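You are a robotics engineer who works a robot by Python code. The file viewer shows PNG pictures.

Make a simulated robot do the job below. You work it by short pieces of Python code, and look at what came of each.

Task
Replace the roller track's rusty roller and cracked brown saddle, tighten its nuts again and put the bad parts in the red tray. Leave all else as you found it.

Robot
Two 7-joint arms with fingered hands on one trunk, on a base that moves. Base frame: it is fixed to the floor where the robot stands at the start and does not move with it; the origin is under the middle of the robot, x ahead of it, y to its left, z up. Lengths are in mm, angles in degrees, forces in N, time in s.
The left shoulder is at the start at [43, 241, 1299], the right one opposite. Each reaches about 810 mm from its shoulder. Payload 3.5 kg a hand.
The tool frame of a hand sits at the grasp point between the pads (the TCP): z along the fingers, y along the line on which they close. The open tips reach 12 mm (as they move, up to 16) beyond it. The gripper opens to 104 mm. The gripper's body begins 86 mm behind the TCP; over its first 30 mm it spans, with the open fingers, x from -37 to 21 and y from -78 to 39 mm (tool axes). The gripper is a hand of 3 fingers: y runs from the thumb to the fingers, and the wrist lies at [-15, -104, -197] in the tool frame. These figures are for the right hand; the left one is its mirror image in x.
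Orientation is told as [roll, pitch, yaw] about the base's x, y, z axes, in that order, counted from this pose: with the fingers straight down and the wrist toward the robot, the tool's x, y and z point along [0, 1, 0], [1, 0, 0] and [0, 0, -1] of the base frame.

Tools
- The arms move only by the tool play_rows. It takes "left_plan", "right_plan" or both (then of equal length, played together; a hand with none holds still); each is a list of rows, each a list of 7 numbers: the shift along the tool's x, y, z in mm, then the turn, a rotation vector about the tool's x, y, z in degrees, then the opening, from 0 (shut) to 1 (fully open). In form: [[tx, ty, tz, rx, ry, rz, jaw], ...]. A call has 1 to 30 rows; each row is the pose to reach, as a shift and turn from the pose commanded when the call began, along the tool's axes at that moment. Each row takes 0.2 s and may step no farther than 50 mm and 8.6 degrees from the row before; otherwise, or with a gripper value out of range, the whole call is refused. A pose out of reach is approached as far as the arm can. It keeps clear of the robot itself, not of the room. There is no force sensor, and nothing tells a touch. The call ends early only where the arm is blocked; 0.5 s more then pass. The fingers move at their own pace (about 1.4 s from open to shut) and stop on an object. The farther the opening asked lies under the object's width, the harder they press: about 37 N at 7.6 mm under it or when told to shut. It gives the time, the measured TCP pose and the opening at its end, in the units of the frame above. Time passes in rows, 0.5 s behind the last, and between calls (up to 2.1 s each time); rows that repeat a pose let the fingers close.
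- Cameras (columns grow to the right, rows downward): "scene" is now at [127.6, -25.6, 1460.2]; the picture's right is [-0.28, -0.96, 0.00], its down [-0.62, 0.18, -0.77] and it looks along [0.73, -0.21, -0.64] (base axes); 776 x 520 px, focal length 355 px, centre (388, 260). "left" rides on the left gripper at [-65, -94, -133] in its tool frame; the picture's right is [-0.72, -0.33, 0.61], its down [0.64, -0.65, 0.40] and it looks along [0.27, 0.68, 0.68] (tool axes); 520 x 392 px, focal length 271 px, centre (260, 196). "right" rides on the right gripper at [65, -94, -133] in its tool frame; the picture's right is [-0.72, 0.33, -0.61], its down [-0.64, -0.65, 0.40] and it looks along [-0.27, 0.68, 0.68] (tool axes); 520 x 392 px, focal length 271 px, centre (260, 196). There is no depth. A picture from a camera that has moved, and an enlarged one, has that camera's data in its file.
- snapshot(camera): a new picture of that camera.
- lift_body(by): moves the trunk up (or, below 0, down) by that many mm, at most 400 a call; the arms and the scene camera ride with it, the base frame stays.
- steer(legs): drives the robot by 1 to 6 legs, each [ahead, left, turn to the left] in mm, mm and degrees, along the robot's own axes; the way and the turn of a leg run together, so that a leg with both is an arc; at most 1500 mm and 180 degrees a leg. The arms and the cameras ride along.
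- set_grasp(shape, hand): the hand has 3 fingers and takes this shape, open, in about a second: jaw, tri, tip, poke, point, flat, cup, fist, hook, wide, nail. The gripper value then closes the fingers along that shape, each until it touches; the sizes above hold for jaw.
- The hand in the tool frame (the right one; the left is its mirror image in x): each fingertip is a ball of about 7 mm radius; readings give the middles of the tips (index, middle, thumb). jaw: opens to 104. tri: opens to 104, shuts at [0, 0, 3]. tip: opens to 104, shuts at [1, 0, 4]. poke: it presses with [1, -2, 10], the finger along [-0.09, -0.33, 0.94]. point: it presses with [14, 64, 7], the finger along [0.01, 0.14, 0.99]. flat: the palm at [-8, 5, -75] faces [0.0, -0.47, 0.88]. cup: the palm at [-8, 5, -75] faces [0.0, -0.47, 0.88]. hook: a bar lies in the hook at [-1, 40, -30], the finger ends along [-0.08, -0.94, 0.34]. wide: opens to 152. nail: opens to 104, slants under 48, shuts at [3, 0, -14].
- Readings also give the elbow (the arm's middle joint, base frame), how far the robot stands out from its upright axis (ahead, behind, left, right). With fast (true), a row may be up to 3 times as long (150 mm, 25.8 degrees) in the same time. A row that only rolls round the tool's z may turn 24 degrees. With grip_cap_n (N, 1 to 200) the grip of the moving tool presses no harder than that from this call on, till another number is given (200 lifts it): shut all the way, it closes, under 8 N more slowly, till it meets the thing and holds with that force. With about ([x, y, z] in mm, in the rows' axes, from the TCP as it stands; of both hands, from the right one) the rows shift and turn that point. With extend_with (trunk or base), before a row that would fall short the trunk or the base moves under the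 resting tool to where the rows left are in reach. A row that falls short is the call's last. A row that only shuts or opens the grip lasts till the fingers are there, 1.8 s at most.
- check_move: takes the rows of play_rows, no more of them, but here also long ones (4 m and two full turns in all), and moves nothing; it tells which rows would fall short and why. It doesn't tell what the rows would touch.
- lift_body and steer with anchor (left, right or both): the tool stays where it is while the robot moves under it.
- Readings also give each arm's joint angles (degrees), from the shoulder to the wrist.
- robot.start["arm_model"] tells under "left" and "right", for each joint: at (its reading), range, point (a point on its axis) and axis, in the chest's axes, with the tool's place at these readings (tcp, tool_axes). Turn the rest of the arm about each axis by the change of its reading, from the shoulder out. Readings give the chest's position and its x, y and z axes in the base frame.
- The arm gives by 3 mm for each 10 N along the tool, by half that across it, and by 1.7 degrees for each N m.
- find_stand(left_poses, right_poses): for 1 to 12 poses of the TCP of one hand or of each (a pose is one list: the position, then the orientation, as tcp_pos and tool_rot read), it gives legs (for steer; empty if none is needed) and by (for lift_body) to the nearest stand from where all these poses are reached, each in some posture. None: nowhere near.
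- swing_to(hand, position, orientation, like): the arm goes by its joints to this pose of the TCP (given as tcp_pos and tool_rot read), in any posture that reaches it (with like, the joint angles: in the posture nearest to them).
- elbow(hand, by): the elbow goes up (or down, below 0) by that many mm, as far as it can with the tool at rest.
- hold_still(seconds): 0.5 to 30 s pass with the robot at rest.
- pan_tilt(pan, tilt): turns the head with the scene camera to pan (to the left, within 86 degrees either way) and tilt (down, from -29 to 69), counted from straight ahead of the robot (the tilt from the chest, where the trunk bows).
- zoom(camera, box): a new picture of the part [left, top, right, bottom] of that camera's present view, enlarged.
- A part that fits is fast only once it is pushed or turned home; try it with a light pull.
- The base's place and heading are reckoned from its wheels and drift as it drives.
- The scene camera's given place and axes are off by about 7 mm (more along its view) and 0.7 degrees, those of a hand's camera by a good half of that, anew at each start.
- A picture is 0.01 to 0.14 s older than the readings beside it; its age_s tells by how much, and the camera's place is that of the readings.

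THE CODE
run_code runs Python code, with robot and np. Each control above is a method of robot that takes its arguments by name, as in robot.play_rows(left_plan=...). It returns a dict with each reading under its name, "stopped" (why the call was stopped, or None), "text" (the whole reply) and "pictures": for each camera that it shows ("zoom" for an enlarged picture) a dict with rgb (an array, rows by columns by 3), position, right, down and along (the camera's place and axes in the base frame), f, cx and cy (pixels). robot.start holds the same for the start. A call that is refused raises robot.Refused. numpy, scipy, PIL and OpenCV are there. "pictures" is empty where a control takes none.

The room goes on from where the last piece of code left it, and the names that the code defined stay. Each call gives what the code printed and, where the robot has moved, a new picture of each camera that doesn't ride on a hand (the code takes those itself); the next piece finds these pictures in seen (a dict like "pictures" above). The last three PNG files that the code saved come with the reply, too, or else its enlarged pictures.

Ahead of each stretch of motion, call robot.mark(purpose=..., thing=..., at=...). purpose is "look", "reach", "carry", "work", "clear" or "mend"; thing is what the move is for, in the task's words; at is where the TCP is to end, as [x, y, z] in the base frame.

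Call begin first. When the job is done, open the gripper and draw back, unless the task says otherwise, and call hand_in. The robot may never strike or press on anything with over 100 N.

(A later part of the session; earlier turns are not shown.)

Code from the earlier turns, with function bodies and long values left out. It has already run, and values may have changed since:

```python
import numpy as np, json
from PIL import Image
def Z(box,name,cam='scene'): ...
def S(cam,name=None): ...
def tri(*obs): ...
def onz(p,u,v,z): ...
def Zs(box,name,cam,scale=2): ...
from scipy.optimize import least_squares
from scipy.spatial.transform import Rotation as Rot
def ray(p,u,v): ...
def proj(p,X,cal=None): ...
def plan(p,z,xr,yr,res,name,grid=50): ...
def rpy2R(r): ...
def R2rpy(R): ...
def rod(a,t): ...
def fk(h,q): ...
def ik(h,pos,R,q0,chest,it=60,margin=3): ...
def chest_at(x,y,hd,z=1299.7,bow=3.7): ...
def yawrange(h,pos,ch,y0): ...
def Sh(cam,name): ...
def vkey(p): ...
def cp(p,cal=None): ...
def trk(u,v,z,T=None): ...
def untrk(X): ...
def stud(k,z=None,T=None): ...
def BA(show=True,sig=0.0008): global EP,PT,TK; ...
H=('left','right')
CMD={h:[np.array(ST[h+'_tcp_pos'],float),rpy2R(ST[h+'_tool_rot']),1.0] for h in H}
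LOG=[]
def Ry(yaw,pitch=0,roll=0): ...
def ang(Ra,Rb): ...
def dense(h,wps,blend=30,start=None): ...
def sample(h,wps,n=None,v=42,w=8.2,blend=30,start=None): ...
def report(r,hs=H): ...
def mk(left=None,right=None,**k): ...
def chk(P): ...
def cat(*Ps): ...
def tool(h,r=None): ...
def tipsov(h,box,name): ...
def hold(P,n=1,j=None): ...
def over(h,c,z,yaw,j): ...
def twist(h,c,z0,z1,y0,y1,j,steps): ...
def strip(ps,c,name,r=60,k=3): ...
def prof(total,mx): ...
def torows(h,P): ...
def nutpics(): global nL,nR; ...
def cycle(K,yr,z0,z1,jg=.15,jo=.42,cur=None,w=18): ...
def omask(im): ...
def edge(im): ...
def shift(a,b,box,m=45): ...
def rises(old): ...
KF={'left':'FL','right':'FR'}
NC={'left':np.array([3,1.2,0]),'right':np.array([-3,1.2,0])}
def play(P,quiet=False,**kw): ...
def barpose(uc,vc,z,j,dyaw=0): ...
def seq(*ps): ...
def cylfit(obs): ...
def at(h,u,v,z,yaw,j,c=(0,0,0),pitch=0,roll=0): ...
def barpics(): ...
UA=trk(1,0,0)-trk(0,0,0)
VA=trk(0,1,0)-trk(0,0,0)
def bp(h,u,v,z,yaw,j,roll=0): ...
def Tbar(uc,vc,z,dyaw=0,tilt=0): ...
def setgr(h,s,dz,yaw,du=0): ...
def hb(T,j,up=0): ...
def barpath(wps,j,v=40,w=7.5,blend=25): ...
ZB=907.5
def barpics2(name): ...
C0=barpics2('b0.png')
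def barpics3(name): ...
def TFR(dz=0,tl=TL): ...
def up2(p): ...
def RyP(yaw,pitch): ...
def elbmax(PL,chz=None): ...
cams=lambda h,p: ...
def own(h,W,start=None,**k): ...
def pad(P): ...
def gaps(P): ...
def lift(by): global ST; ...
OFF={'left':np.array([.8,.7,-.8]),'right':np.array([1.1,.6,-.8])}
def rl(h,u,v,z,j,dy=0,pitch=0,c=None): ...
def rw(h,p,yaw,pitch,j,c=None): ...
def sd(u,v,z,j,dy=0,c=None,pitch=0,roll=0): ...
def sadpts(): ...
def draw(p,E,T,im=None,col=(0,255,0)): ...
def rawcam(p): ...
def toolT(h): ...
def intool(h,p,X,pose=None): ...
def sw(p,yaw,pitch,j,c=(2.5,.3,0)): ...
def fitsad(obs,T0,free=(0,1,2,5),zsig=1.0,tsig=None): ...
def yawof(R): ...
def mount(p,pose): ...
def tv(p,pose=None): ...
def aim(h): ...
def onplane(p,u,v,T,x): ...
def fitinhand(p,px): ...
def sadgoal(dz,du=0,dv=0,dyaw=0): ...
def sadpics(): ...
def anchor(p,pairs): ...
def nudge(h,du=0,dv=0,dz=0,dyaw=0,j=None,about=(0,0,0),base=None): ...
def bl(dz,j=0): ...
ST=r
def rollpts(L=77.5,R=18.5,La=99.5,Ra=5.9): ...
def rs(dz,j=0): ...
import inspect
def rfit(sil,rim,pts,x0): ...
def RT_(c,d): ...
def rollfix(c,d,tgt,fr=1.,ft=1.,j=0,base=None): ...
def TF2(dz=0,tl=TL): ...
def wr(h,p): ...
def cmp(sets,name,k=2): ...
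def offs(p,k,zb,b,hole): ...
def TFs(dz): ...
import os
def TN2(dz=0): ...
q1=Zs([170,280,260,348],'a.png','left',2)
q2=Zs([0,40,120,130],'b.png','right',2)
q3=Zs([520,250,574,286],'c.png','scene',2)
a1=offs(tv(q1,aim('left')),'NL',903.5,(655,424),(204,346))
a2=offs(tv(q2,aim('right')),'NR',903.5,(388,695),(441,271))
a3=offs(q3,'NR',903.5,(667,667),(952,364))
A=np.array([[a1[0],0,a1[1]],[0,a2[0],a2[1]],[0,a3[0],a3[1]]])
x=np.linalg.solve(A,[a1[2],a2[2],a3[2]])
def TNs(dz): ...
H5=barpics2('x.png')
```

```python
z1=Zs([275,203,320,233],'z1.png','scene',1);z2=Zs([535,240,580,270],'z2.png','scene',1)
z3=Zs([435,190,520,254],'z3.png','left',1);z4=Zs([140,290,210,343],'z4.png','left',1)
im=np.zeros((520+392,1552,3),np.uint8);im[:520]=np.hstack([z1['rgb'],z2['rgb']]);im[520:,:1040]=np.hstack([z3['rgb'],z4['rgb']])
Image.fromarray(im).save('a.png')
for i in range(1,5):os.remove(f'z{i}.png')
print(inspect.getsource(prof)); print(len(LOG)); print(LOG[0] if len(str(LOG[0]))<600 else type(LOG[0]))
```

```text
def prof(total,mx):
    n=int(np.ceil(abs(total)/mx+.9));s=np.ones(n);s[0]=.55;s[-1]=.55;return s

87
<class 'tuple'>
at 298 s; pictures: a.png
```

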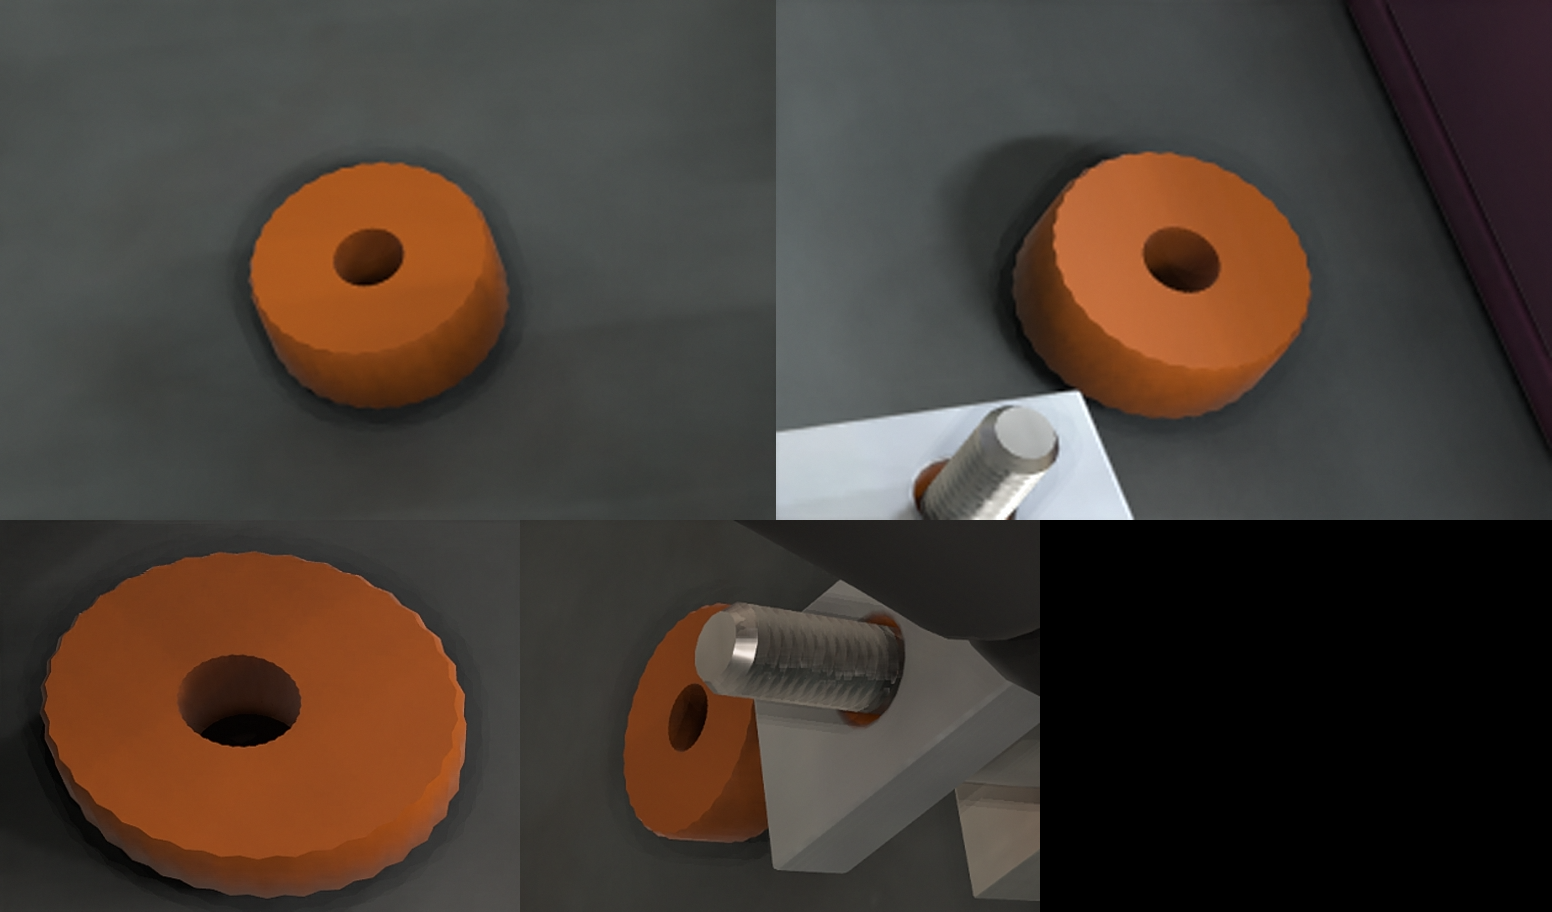

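```python
NUT={'FL':untrk(onz(z1,368,257,867)),'NR':untrk(onz(z2,405,260,867)),'FR':untrk(onz(tv(z3,aim('left')),239,181,867)),'NL':untrk(onz(tv(z4,aim('left')),167,198,867))}
print(NUT)
def nutpose(h,k,z,yaw,j): return over(h,trk(NUT[k][0],NUT[k][1],0),z,yaw,j)
upL=nudge('left',0,0,45);upR=nudge('right',0,0,38)
YLf,YRf=-30,94
Lr=own('left',[upL,at('left',20,215,962,-15,.42),nutpose('left','FL',915,YLf,.42),nutpose('left','FL',878,YLf,.42)],v=40,w=8.2)
Rr=own('right',[upR,at('right',-112,-22,955,150,.40),at('right',-135,-12,935,105,.42),nutpose('right','FR',910,YRf,.42),nutpose('right','FR',878,YRf,.42)],v=40,w=8.2)
print(len(Lr),len(Rr))
P=pad({'left':Lr,'right':Rr});gaps(P);print(elbmax(P['left']));chk(P)
for h in H: print(h,[untrk(p[0]).round().astype(int).tolist() for p in P[h]])
print('wrists',[round(float(np.linalg.norm(wr('left',a)-wr('right',b)))) for a,b in zip(P['left'],P['right'])])
```

```text
{'FL': array([110.3, 250.5, 867. ]), 'NR': array([ -46.6, -228.2,  867. ]), 'FR': array([-134.3,   -9.1,  867. ]), 'NL': array([-48.8, 251.9, 867. ])}
10 14
tcp [117, 134, 167, 202, 239, 275, 305, 335, 356, 359, 360, 359, 357, 357]
cam [221, 220, 231, 253, 283, 317, 346, 378, 402, 407, 407, 406, 403, 403]
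[167, 189, 230, 268, 300, 322, 327, 324, 314, 309, 309, 309, 309, 309]
14 rows: every row is in reach
left fingertips at the last pose, as now bent (base frame): [[789.0, 40.0, 874.0], [801.0, 53.0, 874.0], [749.0, 70.0, 876.0]]
right fingertips at the last pose, as now bent (base frame): [[539.0, -194.0, 873.0], [556.0, -192.0, 873.0], [549.0, -244.0, 874.0]]
left [[-94, 90, 934], [-79, 107, 958], [-53, 135, 960], [-28, 163, 961], [-2, 190, 962], [26, 215, 958], [57, 229, 943], [88, 241, 926], [107, 248, 896], [107, 248, 879], [107, 248, 879], [107, 248, 879], [107, 248, 879], [107, 248, 879]]
right [[-94, -26, 932], [-98, -26, 949], [-102, -25, 952], [-106, -24, 954], [-111, -23, 954], [-115, -21, 952], [-119, -20, 950], [-123, -18, 947], [-127, -17, 944], [-131, -15, 940], [-134, -13, 934], [-137, -12, 925], [-138, -11, 896], [-138, -11, 879]]
wrists [238, 241, 253, 275, 307, 341, 371, 404, 432, 443, 451, 457, 460, 460]
at 298 s; pictures: scene
```

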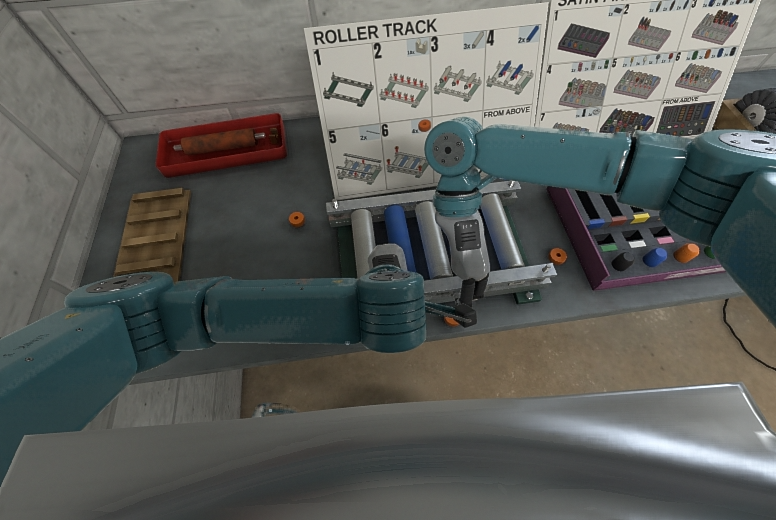

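```python
YLf,YRf=35,94
Lr=sample('left',[upL,at('left',20,215,962,18,.42),nutpose('left','FL',915,YLf,.42),nutpose('left','FL',872,YLf,.42)],14,v=40,w=8.2)+[nutpose('left','FL',863.5,YLf,.42)]
Rr=sample('right',[upR,at('right',-112,-22,955,150,.40),at('right',-135,-12,935,105,.42),nutpose('right','FR',910,YRf,.42),nutpose('right','FR',872,YRf,.42)],14,v=40,w=8.2)+[nutpose('right','FR',863.5,YRf,.42)]
P={'left':Lr,'right':Rr};gaps(P);print(elbmax(P['left']));chk(P)
print('wrists',[round(float(np.linalg.norm(wr('left',a)-wr('right',b)))) for a,b in zip(P['left'],P['right'])])
robot.mark(purpose='reach',thing='far nuts',at=[float(x) for x in Lr[-1][0]])
r=play(P);nutpics()
```

```text
tcp [117, 121, 142, 166, 191, 217, 244, 270, 293, 314, 335, 354, 358, 358, 358]
cam [221, 214, 206, 205, 212, 225, 244, 265, 285, 306, 332, 357, 363, 363, 363]
[168, 170, 188, 207, 226, 243, 258, 268, 269, 263, 255, 245, 236, 233, 230]
15 rows: every row is in reach
left fingertips at the last pose, as now bent (base frame): [[798.0, 65.0, 860.0], [791.0, 81.0, 860.0], [753.0, 41.0, 862.0]]
right fingertips at the last pose, as now bent (base frame): [[539.0, -194.0, 859.0], [556.0, -192.0, 859.0], [549.0, -244.0, 860.0]]
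wrists [238, 240, 241, 244, 252, 264, 280, 295, 305, 315, 328, 343, 349, 349, 349]
left pos [774.6  55.3 863.2] rot [0.1, -0.1, 35.1] w 42.0 | err [ 0.6 -0.2 -1.4] [ 0.1 -0.   0.1] elb [504.3, 222.7, 1105.3] q [50.0, 20.6, -70.9, 81.0, 12.8, -85.8, 93.4]
right pos [ 547.5 -217.9  863. ] rot [0.1, 0.2, 93.6] w 43.8 | err [ 2.7  1.4 -1.3] [-0.2  0.1 -0.4] elb [445.1, -554.2, 1154.7] q [50.7, 50.3, -86.9, 112.8, 75.3, -42.5, -39.1]
t 301.7 stopped None chest [267.2, -100.2, 1301.8]
at 302 s; pictures: scene, n.png
```

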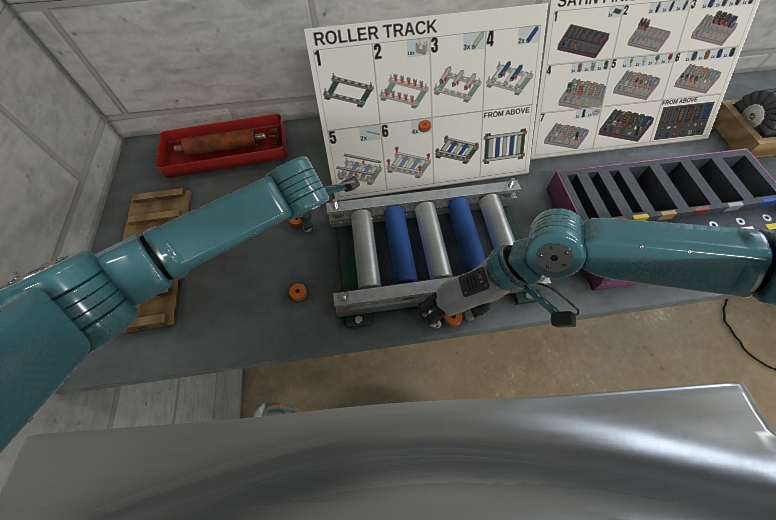

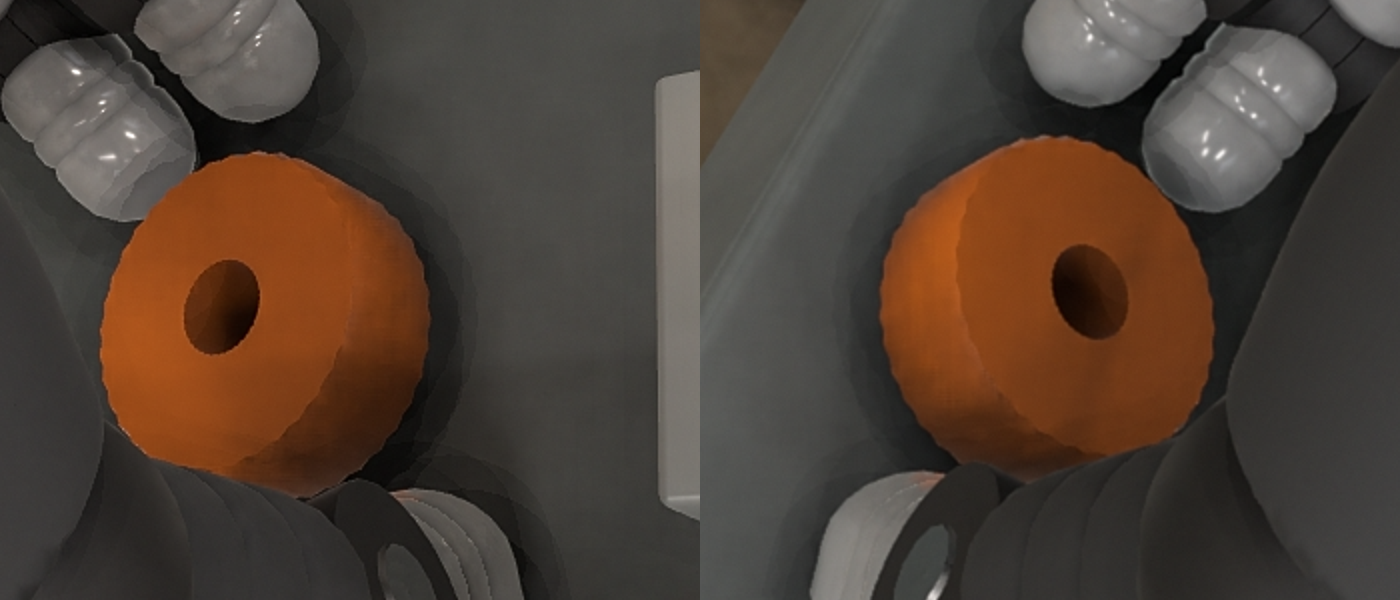

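```python
def intool(h,px,py,zt=-3.5):
    p={'left':nL,'right':nR}[h];x=px+200-(700 if h=='right' else 0);return onz(tv(p),x,py+100,zt)
print(intool('left',222,307),intool('right',1090,292))
sh={h:[CMD[h][0],CMD[h][1],.15] for h in H}
robot.mark(purpose='carry',thing='far nuts',at=[float(x) for x in over('left',stud('FL'),930,64,.15)[0]])
YF={'left':64,'right':102}
Lw=[nutpose('left','FL',940,42,.15),over('left',stud('FL'),960,62,.15),over('left',stud('FL'),945.5,64,.15)]
Rw=[nutpose('right','FR',950,94,.15),over('right',stud('FR')+[-30,25,0],968,100,.15),over('right',stud('FR'),958,102,.15),over('right',stud('FR'),945.5,102,.15)]
Lr=own('left',Lw,start=sh['left'],v=30,blend=18);Rr=own('right',Rw,start=sh['right'],v=40,blend=18)
P=pad({'left':[sh['left']]+Lr,'right':[sh['right']]+Rr});gaps(P);chk(P)
for h in H: print(h,[untrk(p[0]).round().astype(int).tolist() for p in P[h]])
```

```text
[ 4.3  1.1 -3.5] [-1.9 -0.5 -3.5]
tcp [358, 358, 358, 354, 328, 302, 278, 282, 293, 308, 330, 334]
cam [363, 365, 367, 365, 343, 320, 300, 299, 301, 309, 325, 329]
12 rows: every row is in reach
left fingertips at the last pose, as now bent (base frame): [[782.0, -5.0, 942.0], [767.0, 4.0, 942.0], [752.0, -53.0, 943.0]]
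right fingertips at the last pose, as now bent (base frame): [[772.0, -334.0, 942.0], [789.0, -330.0, 942.0], [790.0, -389.0, 943.0]]
left [[110, 247, 865], [110, 247, 880], [110, 247, 908], [110, 244, 936], [105, 220, 948], [100, 193, 954], [95, 166, 958], [94, 164, 947], [94, 164, 947], [94, 164, 947], [94, 164, 947], [94, 164, 947]]
right [[-138, -11, 864], [-138, -11, 885], [-138, -11, 922], [-127, -18, 952], [-96, -39, 955], [-65, -59, 957], [-34, -80, 960], [-4, -100, 963], [27, -120, 966], [58, -141, 968], [84, -165, 960], [89, -170, 946]]
at 302 s; pictures: scene
```

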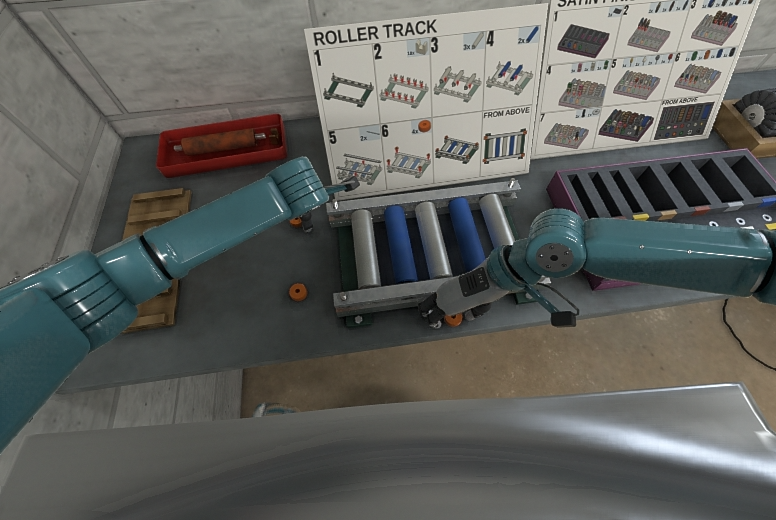

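```python
Lr=sample('left',Lw,len(Rr),start=sh['left'],v=30,blend=18)
r=play({'left':[sh['left']]+Lr,'right':[sh['right']]+Rr},grip_cap_n=16)
print(ST['left_fingertips'],ST['right_fingertips'])
nL=Zs([235,205,345,290],'a.png','left',2);nR=Zs([175,205,285,290],'b.png','right',2)
s1=Zs([320,186,356,222],'z1.png','scene',1);s2=Zs([495,164,531,200],'z2.png','scene',1)
Image.fromarray(np.hstack([s1['rgb'],s2['rgb']])).save('c.png');os.remove('z1.png');os.remove('z2.png')
```

```text
left pos [764.7 -27.5 946.3] rot [0.0, -0.1, 64.1] w 25.1 | err [ 0.7  0.3 -0.3] [ 0.1 -0.   0.1] elb [539.2, 111.2, 1137.1] q [57.9, -0.9, -64.7, 67.7, 13.2, -113.7, 112.8]
right pos [ 783.3 -360.3  946.4] rot [0.0, 0.2, 101.7] w 22.6 | err [0.3 0.8 0.1] [-0.2 -0.  -0.3] elb [545.8, -467.4, 1199.0] q [71.4, 30.1, -71.7, 39.4, 109.6, -83.9, -99.4]
t 305.3 stopped None chest [267.5, -100.1, 1300.0]
[[-5.7, 17.6, 2.5], [10.7, 19.1, 3.7], [-0.4, -18.1, 2.4]] [[6.7, 16.7, 3.3], [-10.8, 18.6, 4.2], [0.2, -18.0, 2.4]]
at 305 s; pictures: scene, a.png, b.png, c.png
```

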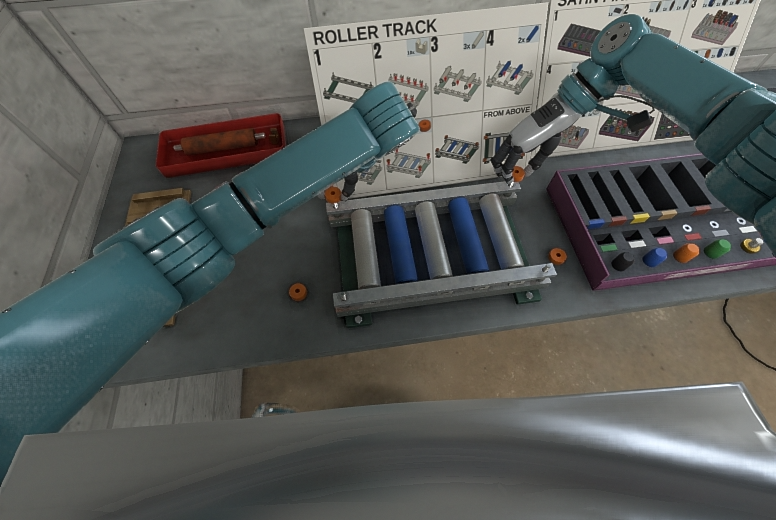

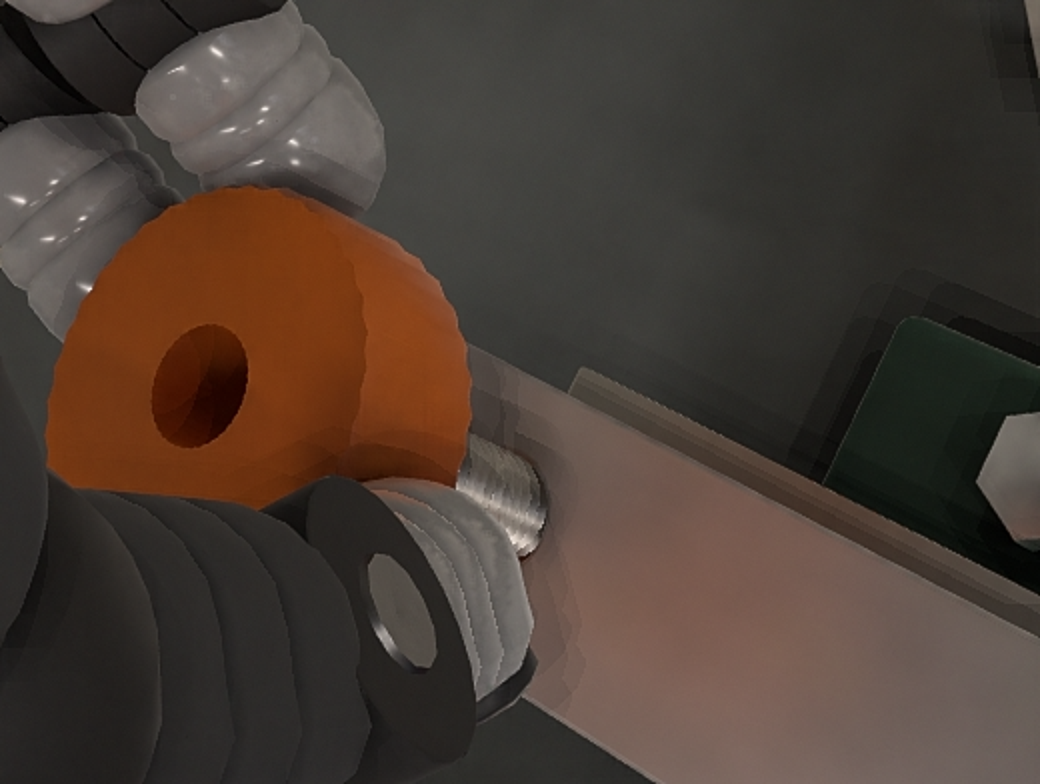

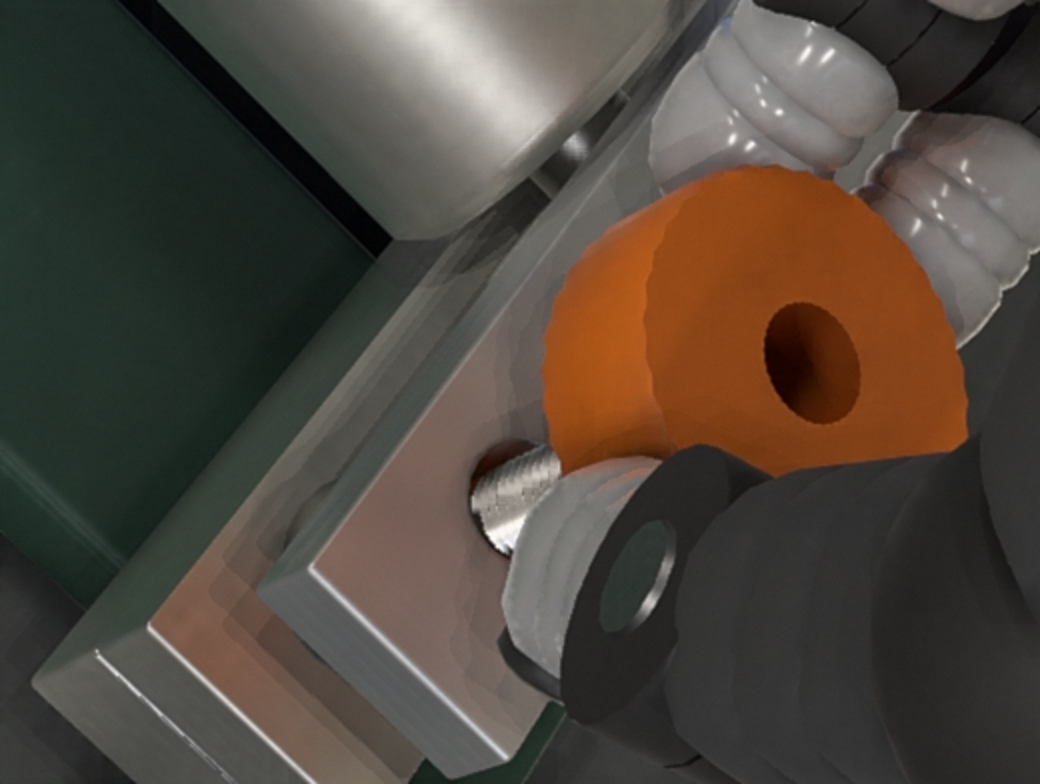

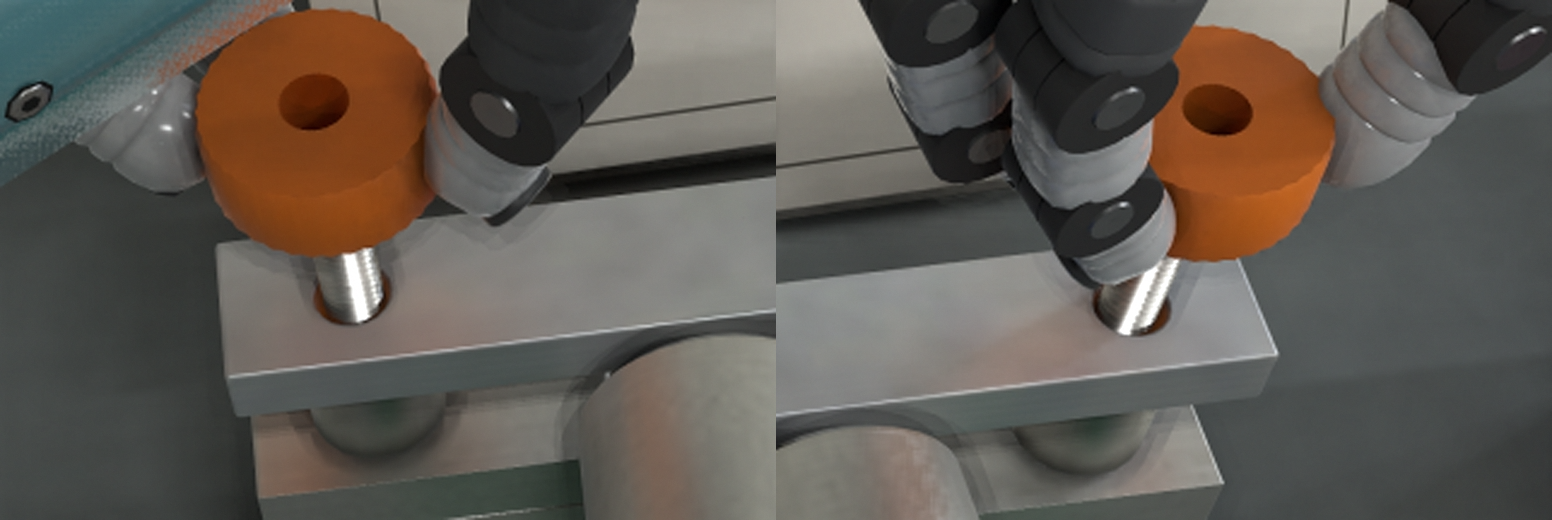

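```python
def nutE():
    E=[];a=np.linspace(0,2*np.pi,37)
    for z,r_ in((0,14.5),(0,4.2),(-15.5,14.5)):
        c_=np.stack([r_*np.cos(a),r_*np.sin(a),np.full(37,z)],1);E+=list(zip(c_[:-1],c_[1:]))
    return np.array(E)
def nutfit(h,k,ph,bh,hh,ps,bs,hs):
    qa=anchor(tv(ph,aim(h)),[(stud(k,912),np.array(bh,float))]);V=[qa]
    obs=[(qa,*hh)]
    if ps is not None:
        qb=anchor(ps,[(stud(k,912),np.array(bs,float))]);obs.append((qb,*hs));V.append(qb)
        X,e=tri(*obs)
    else: X,e=onz(qa,*hh,aim(h)[0][2]+3.5),None
    d=untrk(X)-untrk(stud(k,912));print(k,'nut top - stud base',d,e,'on nominal z',untrk(onz(qa,*hh,aim(h)[0][2]+3.5))-untrk(stud(k,912)))
    return X,V
XL,VL=nutfit('left','FL',nL,(508,508),(200,385),s1,(354,299),(314,101))
XR,VR=nutfit('right','FR',nR,(511,507),(812,363),s2,(357,311),(441,109))
I=np.eye(3)
Image.fromarray(np.hstack([draw(VL[0],nutE(),(XL,I))[100:650,:600],draw(VR[0],nutE(),(XR,I))[100:650,440:]])).save('a.png')
Image.fromarray(np.hstack([draw(VL[1],nutE(),(XL,I)),draw(VR[1],nutE(),(XR,I))])).save('b.png')
```

```text
anchor [0.67 0.44] [-0. -0.]
anchor [ 0.22 -1.07] [-0. -0.]
FL nut top - stud base [-0.5 -0.9 39.6] [0.3, 0.3] on nominal z [-1.   1.1 37. ]
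anchor [ 0.79 -1.34] [0. 0.]
anchor [-0.26 -1.13] [ 0. -0.]
FR nut top - stud base [-0.1  0.7 38.6] [0.0, 0.0] on nominal z [ 0.6  2.2 37. ]
at 305 s; pictures: a.png, b.png
```

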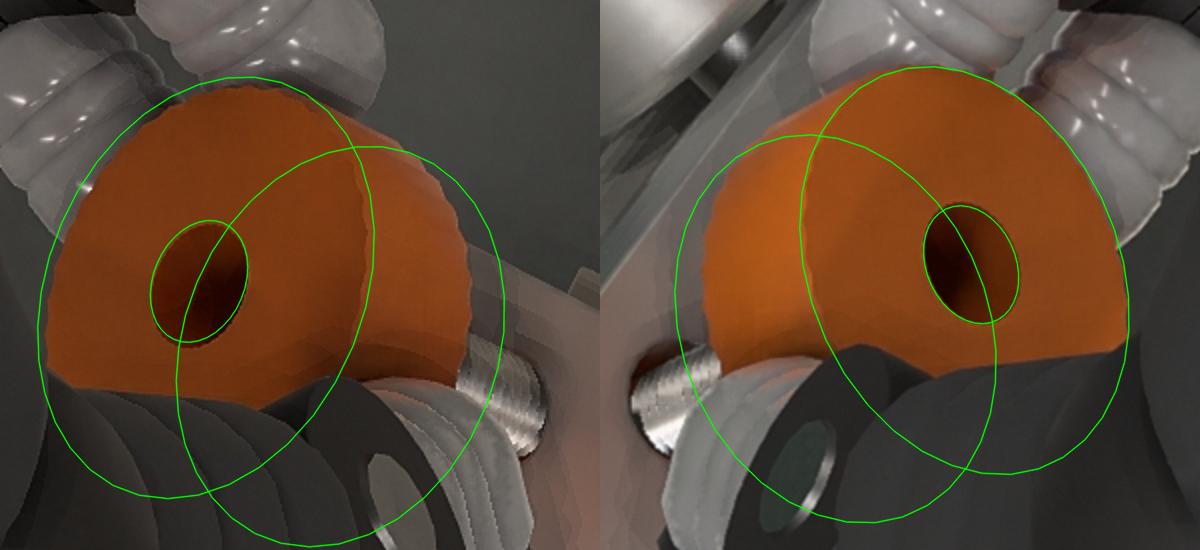

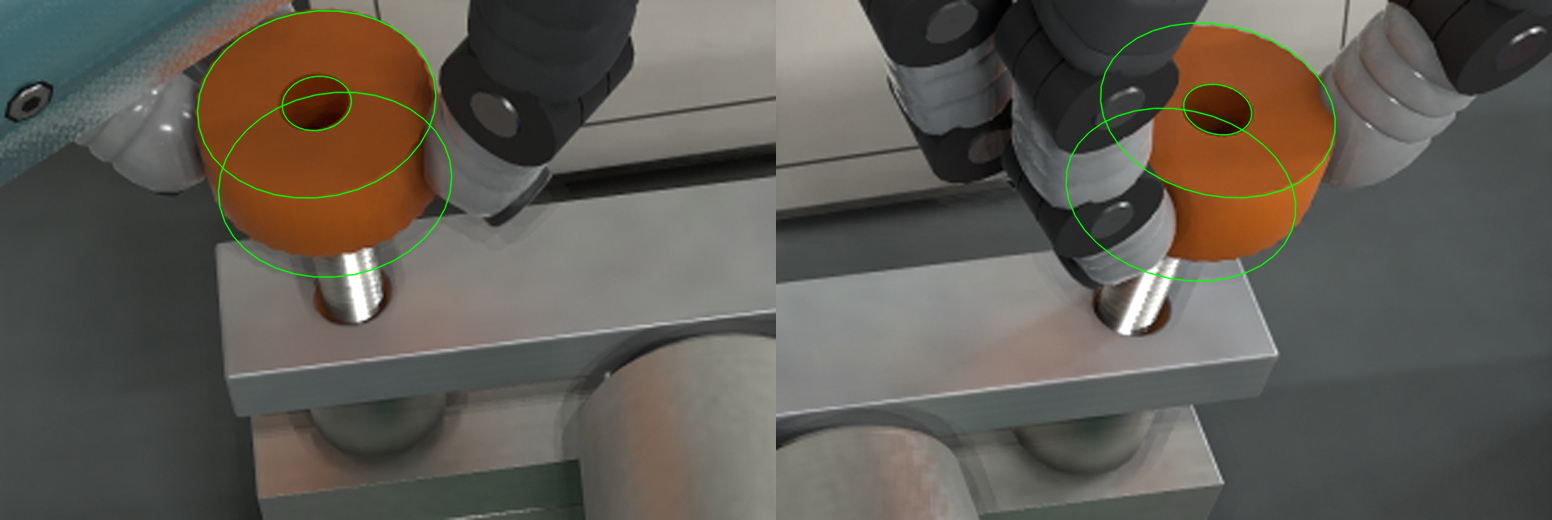

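```python
def rimfit(V,top,bot,X0,hn=None,tilt=True,R=14.3):
    "top/bot: lists of (view,u,v) on the rims; V: (view,u,v) hole centres"
    def f(x):
        X=X0+x[:3];n=Rot.from_rotvec(np.radians(x[3]*UA+x[4]*VA)*tilt).as_matrix()[:,2];hh=hn or x[5];r=[]
        for p,u,v in V: o,w=ray(p,u,v);e=X-o;r+=list(2*(e-w*(e@w)))
        for L,z in((top,0),(bot,hh)):
            for p,u,v in L:
                o,w=ray(p,u,v);c_=X-z*n;Y=o+w*((c_-o)@n)/(w@n);r.append(np.linalg.norm(Y-c_)-R)
        return np.array(r+[x[2]*(1 if len(V)==1 else .01),x[3]*.01,x[4]*.01,(x[5]-12)*.001])
    s=least_squares(f,[0,0,0,0,0,12.]);x=s.x;n=Rot.from_rotvec(np.radians(x[3]*UA+x[4]*VA)*tilt).as_matrix()[:,2]
    print(x.round(2),s.fun[:-4].round(1));return X0+x[:3],n
rimfit([(z1,368,257)],[(z1,385,162),(z1,251,270),(z1,350,353)],[(z1,365,408),(z1,508,300),(z1,460,378),(z1,300,390)],trk(*NUT['FL']),tilt=False)
rimfit([(z2,405,260)],[(z2,378,152),(z2,535,285),(z2,279,230)],[(z2,400,418),(z2,238,290),(z2,270,365)],trk(*NUT['NR']),tilt=False)
for k,X,V,top,bot,hs in(('FL',XL,VL,[(VL[0],245,186),(VL[0],47,440),(VL[0],367,335),(VL[0],100,275),(VL[1],335,9),(VL[1],197,115)],[(VL[0],471,395),(VL[0],440,285),(VL[1],322,256),(VL[1],230,222),(VL[1],410,225)],[(VL[0],200,385),(VL[1],314,101)]),
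                      ('FR',XR,VR,[(VR[0],770,166),(VR[0],968,410),(VR[0],646,320),(VR[0],915,262),(VR[1],559,122),(VR[1],430,27)],[(VR[0],543,370),(VR[0],570,268),(VR[1],450,261),(VR[1],515,238)],[(VR[0],812,363),(VR[1],441,109)])):
    for hn in(12,12.5):
        Xf,n=rimfit(hs,top,bot,X,hn=hn);print(k,'bottom',untrk(Xf-15.5*n)-untrk(stud(k,912)),'top',untrk(Xf)-untrk(stud(k,912)))
```

```text
[ 0.02  0.04  0.02  0.    0.   12.2 ] [-0.   0.2  0.   0.2 -0.   0.  -0.1  0.4 -0.4  0.8]
[ 0.07 -0.1   0.    0.    0.   12.13] [ 0.  -0.1  0.1  0.1  0.1 -0.1 -0.  -0.   0. ]
[ 1.00e-02  1.00e-01 -4.00e-02 -2.93e+00  1.70e-01  1.20e+01] [ 0.4  0.5  0.4 -0.4 -0.3 -0.4 -0.5 -0.3  0.1 -0.2  0.4  0.2 -0.3 -0.2
 -0.3  0.6 -0.3]
FL bottom [-0.5 -1.6 24.1] top [-0.5 -0.8 39.6]
[ 0.03  0.1   0.08 -3.06  0.52 12.  ] [ 0.5  0.6  0.5 -0.2 -0.3 -0.2 -0.5 -0.4  0.2 -0.3  0.3  0.2 -0.6 -0.3
 -0.6  0.5 -0.6]
FL bottom [-0.6 -1.7 24.2] top [-0.5 -0.8 39.7]
[-0.13 -0.    0.12 -0.74  1.95 12.  ] [-0.2  0.  -0.  -0.1 -0.2  0.  -0.   0.6 -0.  -0.1  0.  -0.1 -0.1  0.2
  0.2  0.8]
FR bottom [-0.8  0.6 23.2] top [-0.3  0.8 38.7]
[-6.00e-02  1.00e-02  1.40e-01 -7.40e-01  2.02e+00  1.20e+01] [-0.1  0.1  0.   0.  -0.1  0.1  0.   0.5  0.1 -0.2  0.1 -0.2 -0.3  0.1
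 -0.2  0.7]
FR bottom [-0.7  0.6 23.3] top [-0.2  0.8 38.7]
at 305 s; pictures: none, as the robot has not moved
```

```python
bL=nudge('left',.5,1.4,0);bR=nudge('right',.7,-.6,0)
def dn(dz): return {'left':nudge('left',dz=-dz,base=bL),'right':nudge('right',dz=-dz-(-.9 if dz>2 else 0),base=bR)}
r=play(seq(dn(2.5),dn(6),dn(9),dn(12.5)))
print(ST['left_fingertips'],ST['right_fingertips'])
mL=Zs([235,205,345,290],'z1.png','left',2);mR=Zs([175,205,285,290],'z2.png','right',2)
Image.fromarray(np.vstack([np.hstack([a['rgb'][100:650,:600],b['rgb'][100:650,440:]]) for a,b in((nL,nR),(mL,mR))])).save('a.png')
s1=Zs([320,186,356,222],'z1.png','scene',1);s2=Zs([495,164,531,200],'z2.png','scene',1)
Image.fromarray(np.hstack([s1['rgb'],s2['rgb']])).save('c.png');os.remove('z1.png');os.remove('z2.png')
```

```text
left pos [765.2 -25.1 933.3] rot [0.0, -0.1, 64.0] w 25.5 | err [ 0.8  1.3 -0.8] [ 0.1 -0.   0. ] elb [539.3, 107.7, 1127.0] q [57.0, -0.9, -65.1, 66.3, 12.6, -111.9, 113.1]
right pos [ 785.  -362.2  934.1] rot [0.0, 0.3, 101.7] w 22.6 | err [ 1.2 -0.5 -0.6] [-0.3 -0.1 -0.3] elb [547.0, -459.6, 1199.1] q [70.9, 28.3, -71.6, 35.6, 109.3, -83.7, -101.7]
t 306.4 stopped None chest [267.7, -100.0, 1299.9]
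[[-5.6, 17.2, 3.4], [10.9, 18.5, 2.9], [-0.7, -18.1, 2.5]] [[6.7, 16.7, 3.3], [-10.8, 18.6, 4.2], [0.2, -18.0, 2.4]]
at 306 s; pictures: scene, a.png, c.png
```

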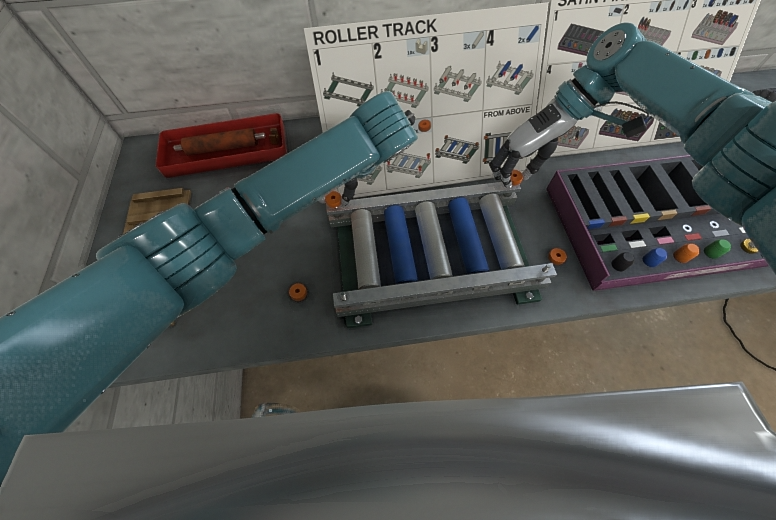

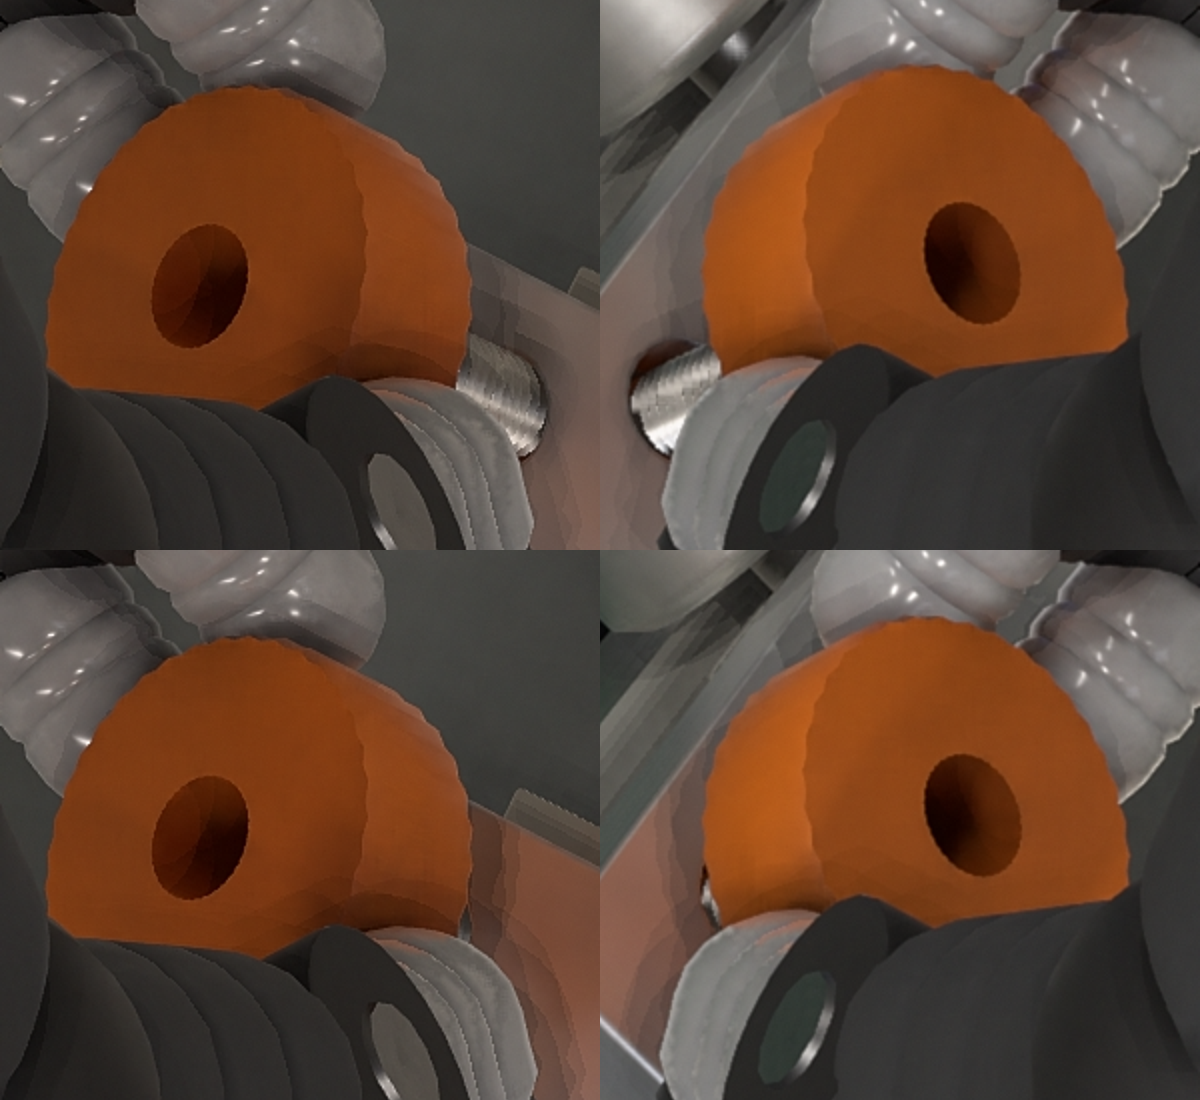

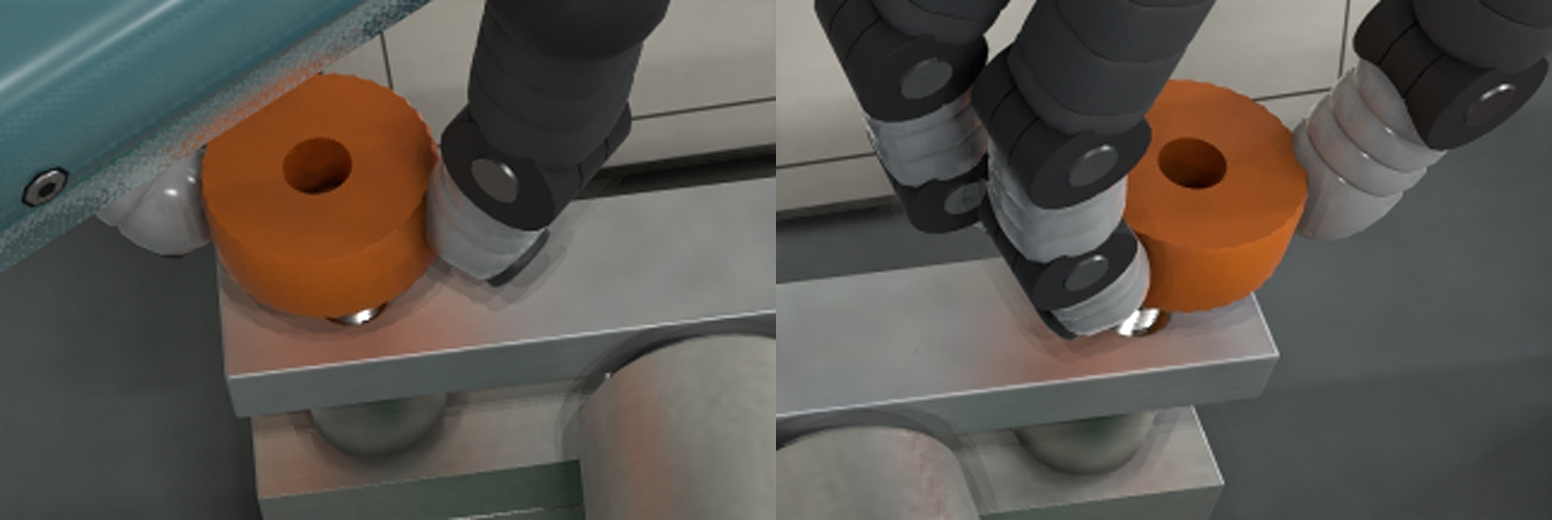

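```python
def overc(h,c,z,yaw,j,nc):
    R=Ry(yaw);return [np.array([c[0],c[1],z])-R@nc-OFF[h],R,j]
def firstturn(K,y0,y1,z0,zdrop=.6):
    P={}
    sf=prof(max(abs(y1[h]-y0[h]) for h in K),18);s=np.cumsum(sf)/sf.sum()
    for h,k in K.items():
        p,R=aim(h);nc=R.T@(stud(k,p[2])-p);print(h,'axis in tool',nc.round(2))
        zc=p[2];P[h]=[overc(h,stud(k),zc+(z0[h]-zc)*t,y0[h],.15,nc) for t in(.55,1)]
        P[h]+=[overc(h,stud(k),z0[h]-zdrop*t,y0[h]+(y1[h]-y0[h])*t,.15,nc+(NC[h]-nc)*.5*t) for t in s]
    return P
P=firstturn(KF,{'left':64,'right':102},{'left':-108,'right':-68},{'left':925.2,'right':926.1})
robot.mark(purpose='work',thing='far nuts',at=[float(x) for x in P['left'][-1][0]])
r=play(P);print(ST['left_fingertips'],ST['right_fingertips'])
def np2(name='a.png',prev=None):
    a=Zs([235,205,345,290],'z1.png','left',2);b=Zs([175,205,285,290],'z2.png','right',2);os.remove('z1.png');os.remove('z2.png')
    Image.fromarray(np.vstack([np.hstack([x['rgb'][100:650,:600],y['rgb'][100:650,440:]]) for x,y in (([prev] if prev else [])+[(a,b)])])).save(name);return a,b
K1=np2('a.png',(mL,mR))
```

```text
left axis in tool [ 2.73 -0.26  0.  ]
right axis in tool [-2.39  1.89  0.  ]
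left pos [757.6 -22.5 928. ] rot [-0.3, -0.1, -107.9] w 23.0 | err [-1.7  1.6  2.3] [-0.   0.3  0.1] elb [564.4, 194.4, 1184.0] q [69.9, 15.7, -77.3, 48.8, 106.6, -73.0, -84.6]
right pos [ 789.1 -356.9  928.7] rot [0.1, -0.4, -68.4] w 24.0 | err [1.5 0.  2.4] [-0.3 -0.2 -0.4] elb [526.9, -449.3, 1146.8] q [59.0, 25.8, -67.8, 77.6, 24.2, -103.2, 111.1]
t 309.4 stopped None chest [267.5, -99.1, 1300.7]
[[-6.0, 15.8, 2.9], [10.5, 18.3, 2.9], [-1.9, -18.1, 2.3]] [[6.2, 17.1, 3.6], [-11.2, 18.2, 3.5], [0.7, -16.9, 1.6]]
at 309 s; pictures: scene, a.png
```

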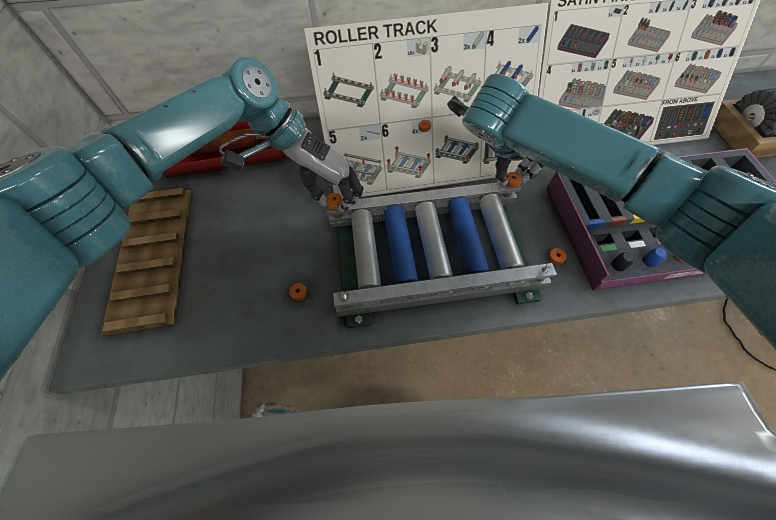

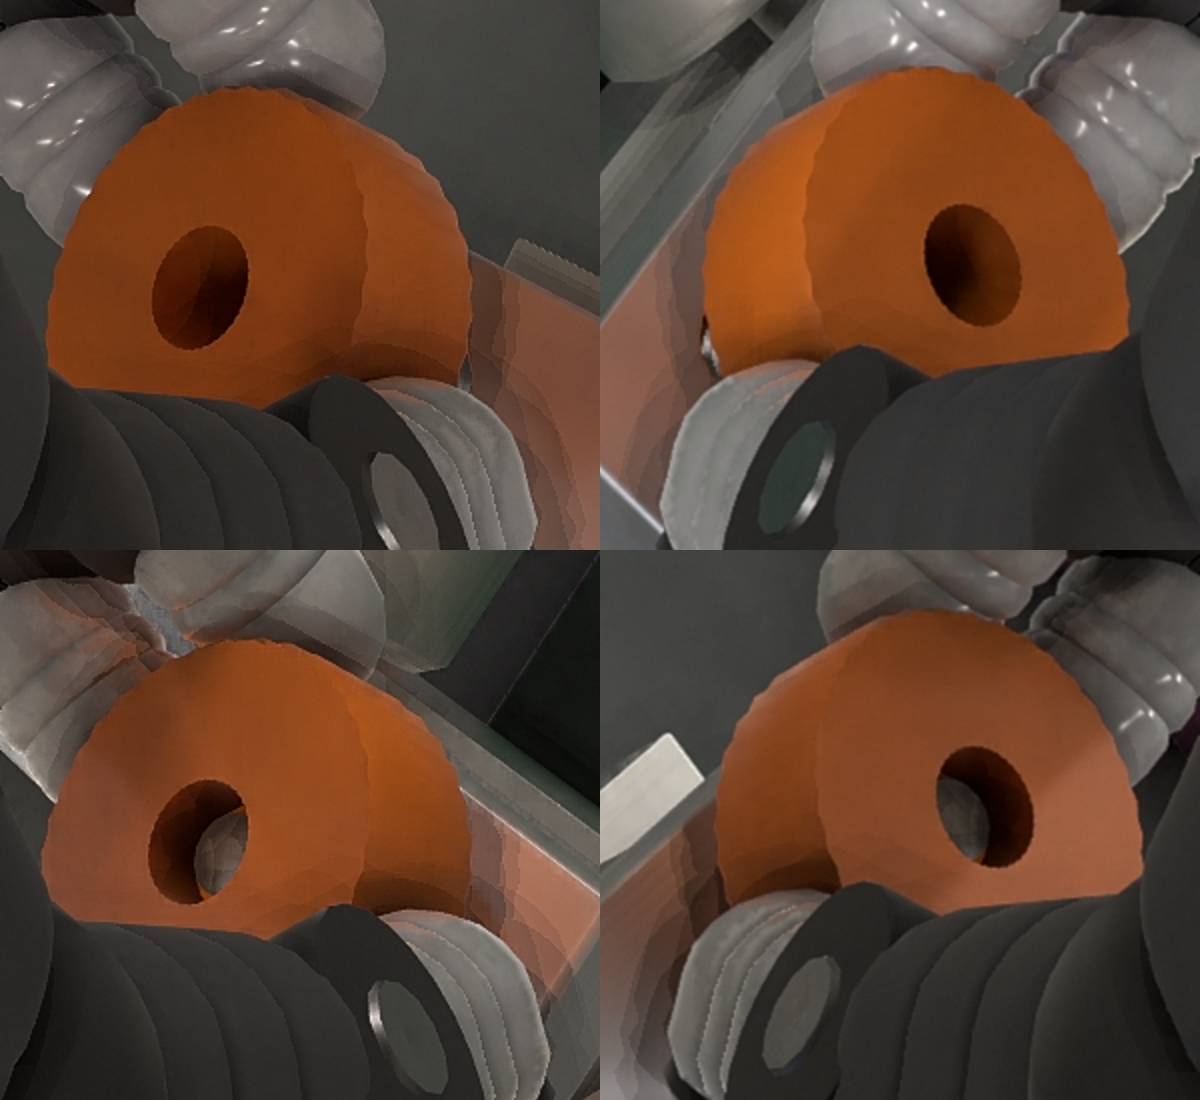

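```python
YRF={'left':(64,-108),'right':(102,-68)}
z=928.6
for i in range(2):
    r=play(cycle(KF,YRF,z,z-1.0),quiet=i==0);z-=.6
print(ST['left_fingertips'],ST['right_fingertips'])
K2=np2('a.png',K1)
```

```text
left pos [759.2 -20.9 926.9] rot [0.1, -0.3, -108.2] w 21.7 | err [-0.2  2.4 -1.2] [-0.3 -0.  -0.2] elb [564.8, 199.1, 1185.6] q [71.1, 16.3, -80.1, 49.3, 109.3, -71.8, -85.3]
right pos [ 790.  -356.5  928.9] rot [0.7, -0.1, -68.7] w 23.5 | err [2.  0.6 1.1] [ 0.2 -0.7 -0.7] elb [531.1, -452.2, 1157.7] q [61.7, 27.0, -72.3, 78.2, 28.2, -101.8, 114.1]
t 324.5 stopped None chest [267.8, -99.6, 1299.8]
[[-5.9, 16.8, 3.3], [12.2, 18.0, 4.2], [-2.6, -17.1, 2.4]] [[5.2, 17.1, 2.7], [-10.2, 18.5, 3.8], [0.1, -17.9, 2.0]]
at 325 s; pictures: scene, a.png
```

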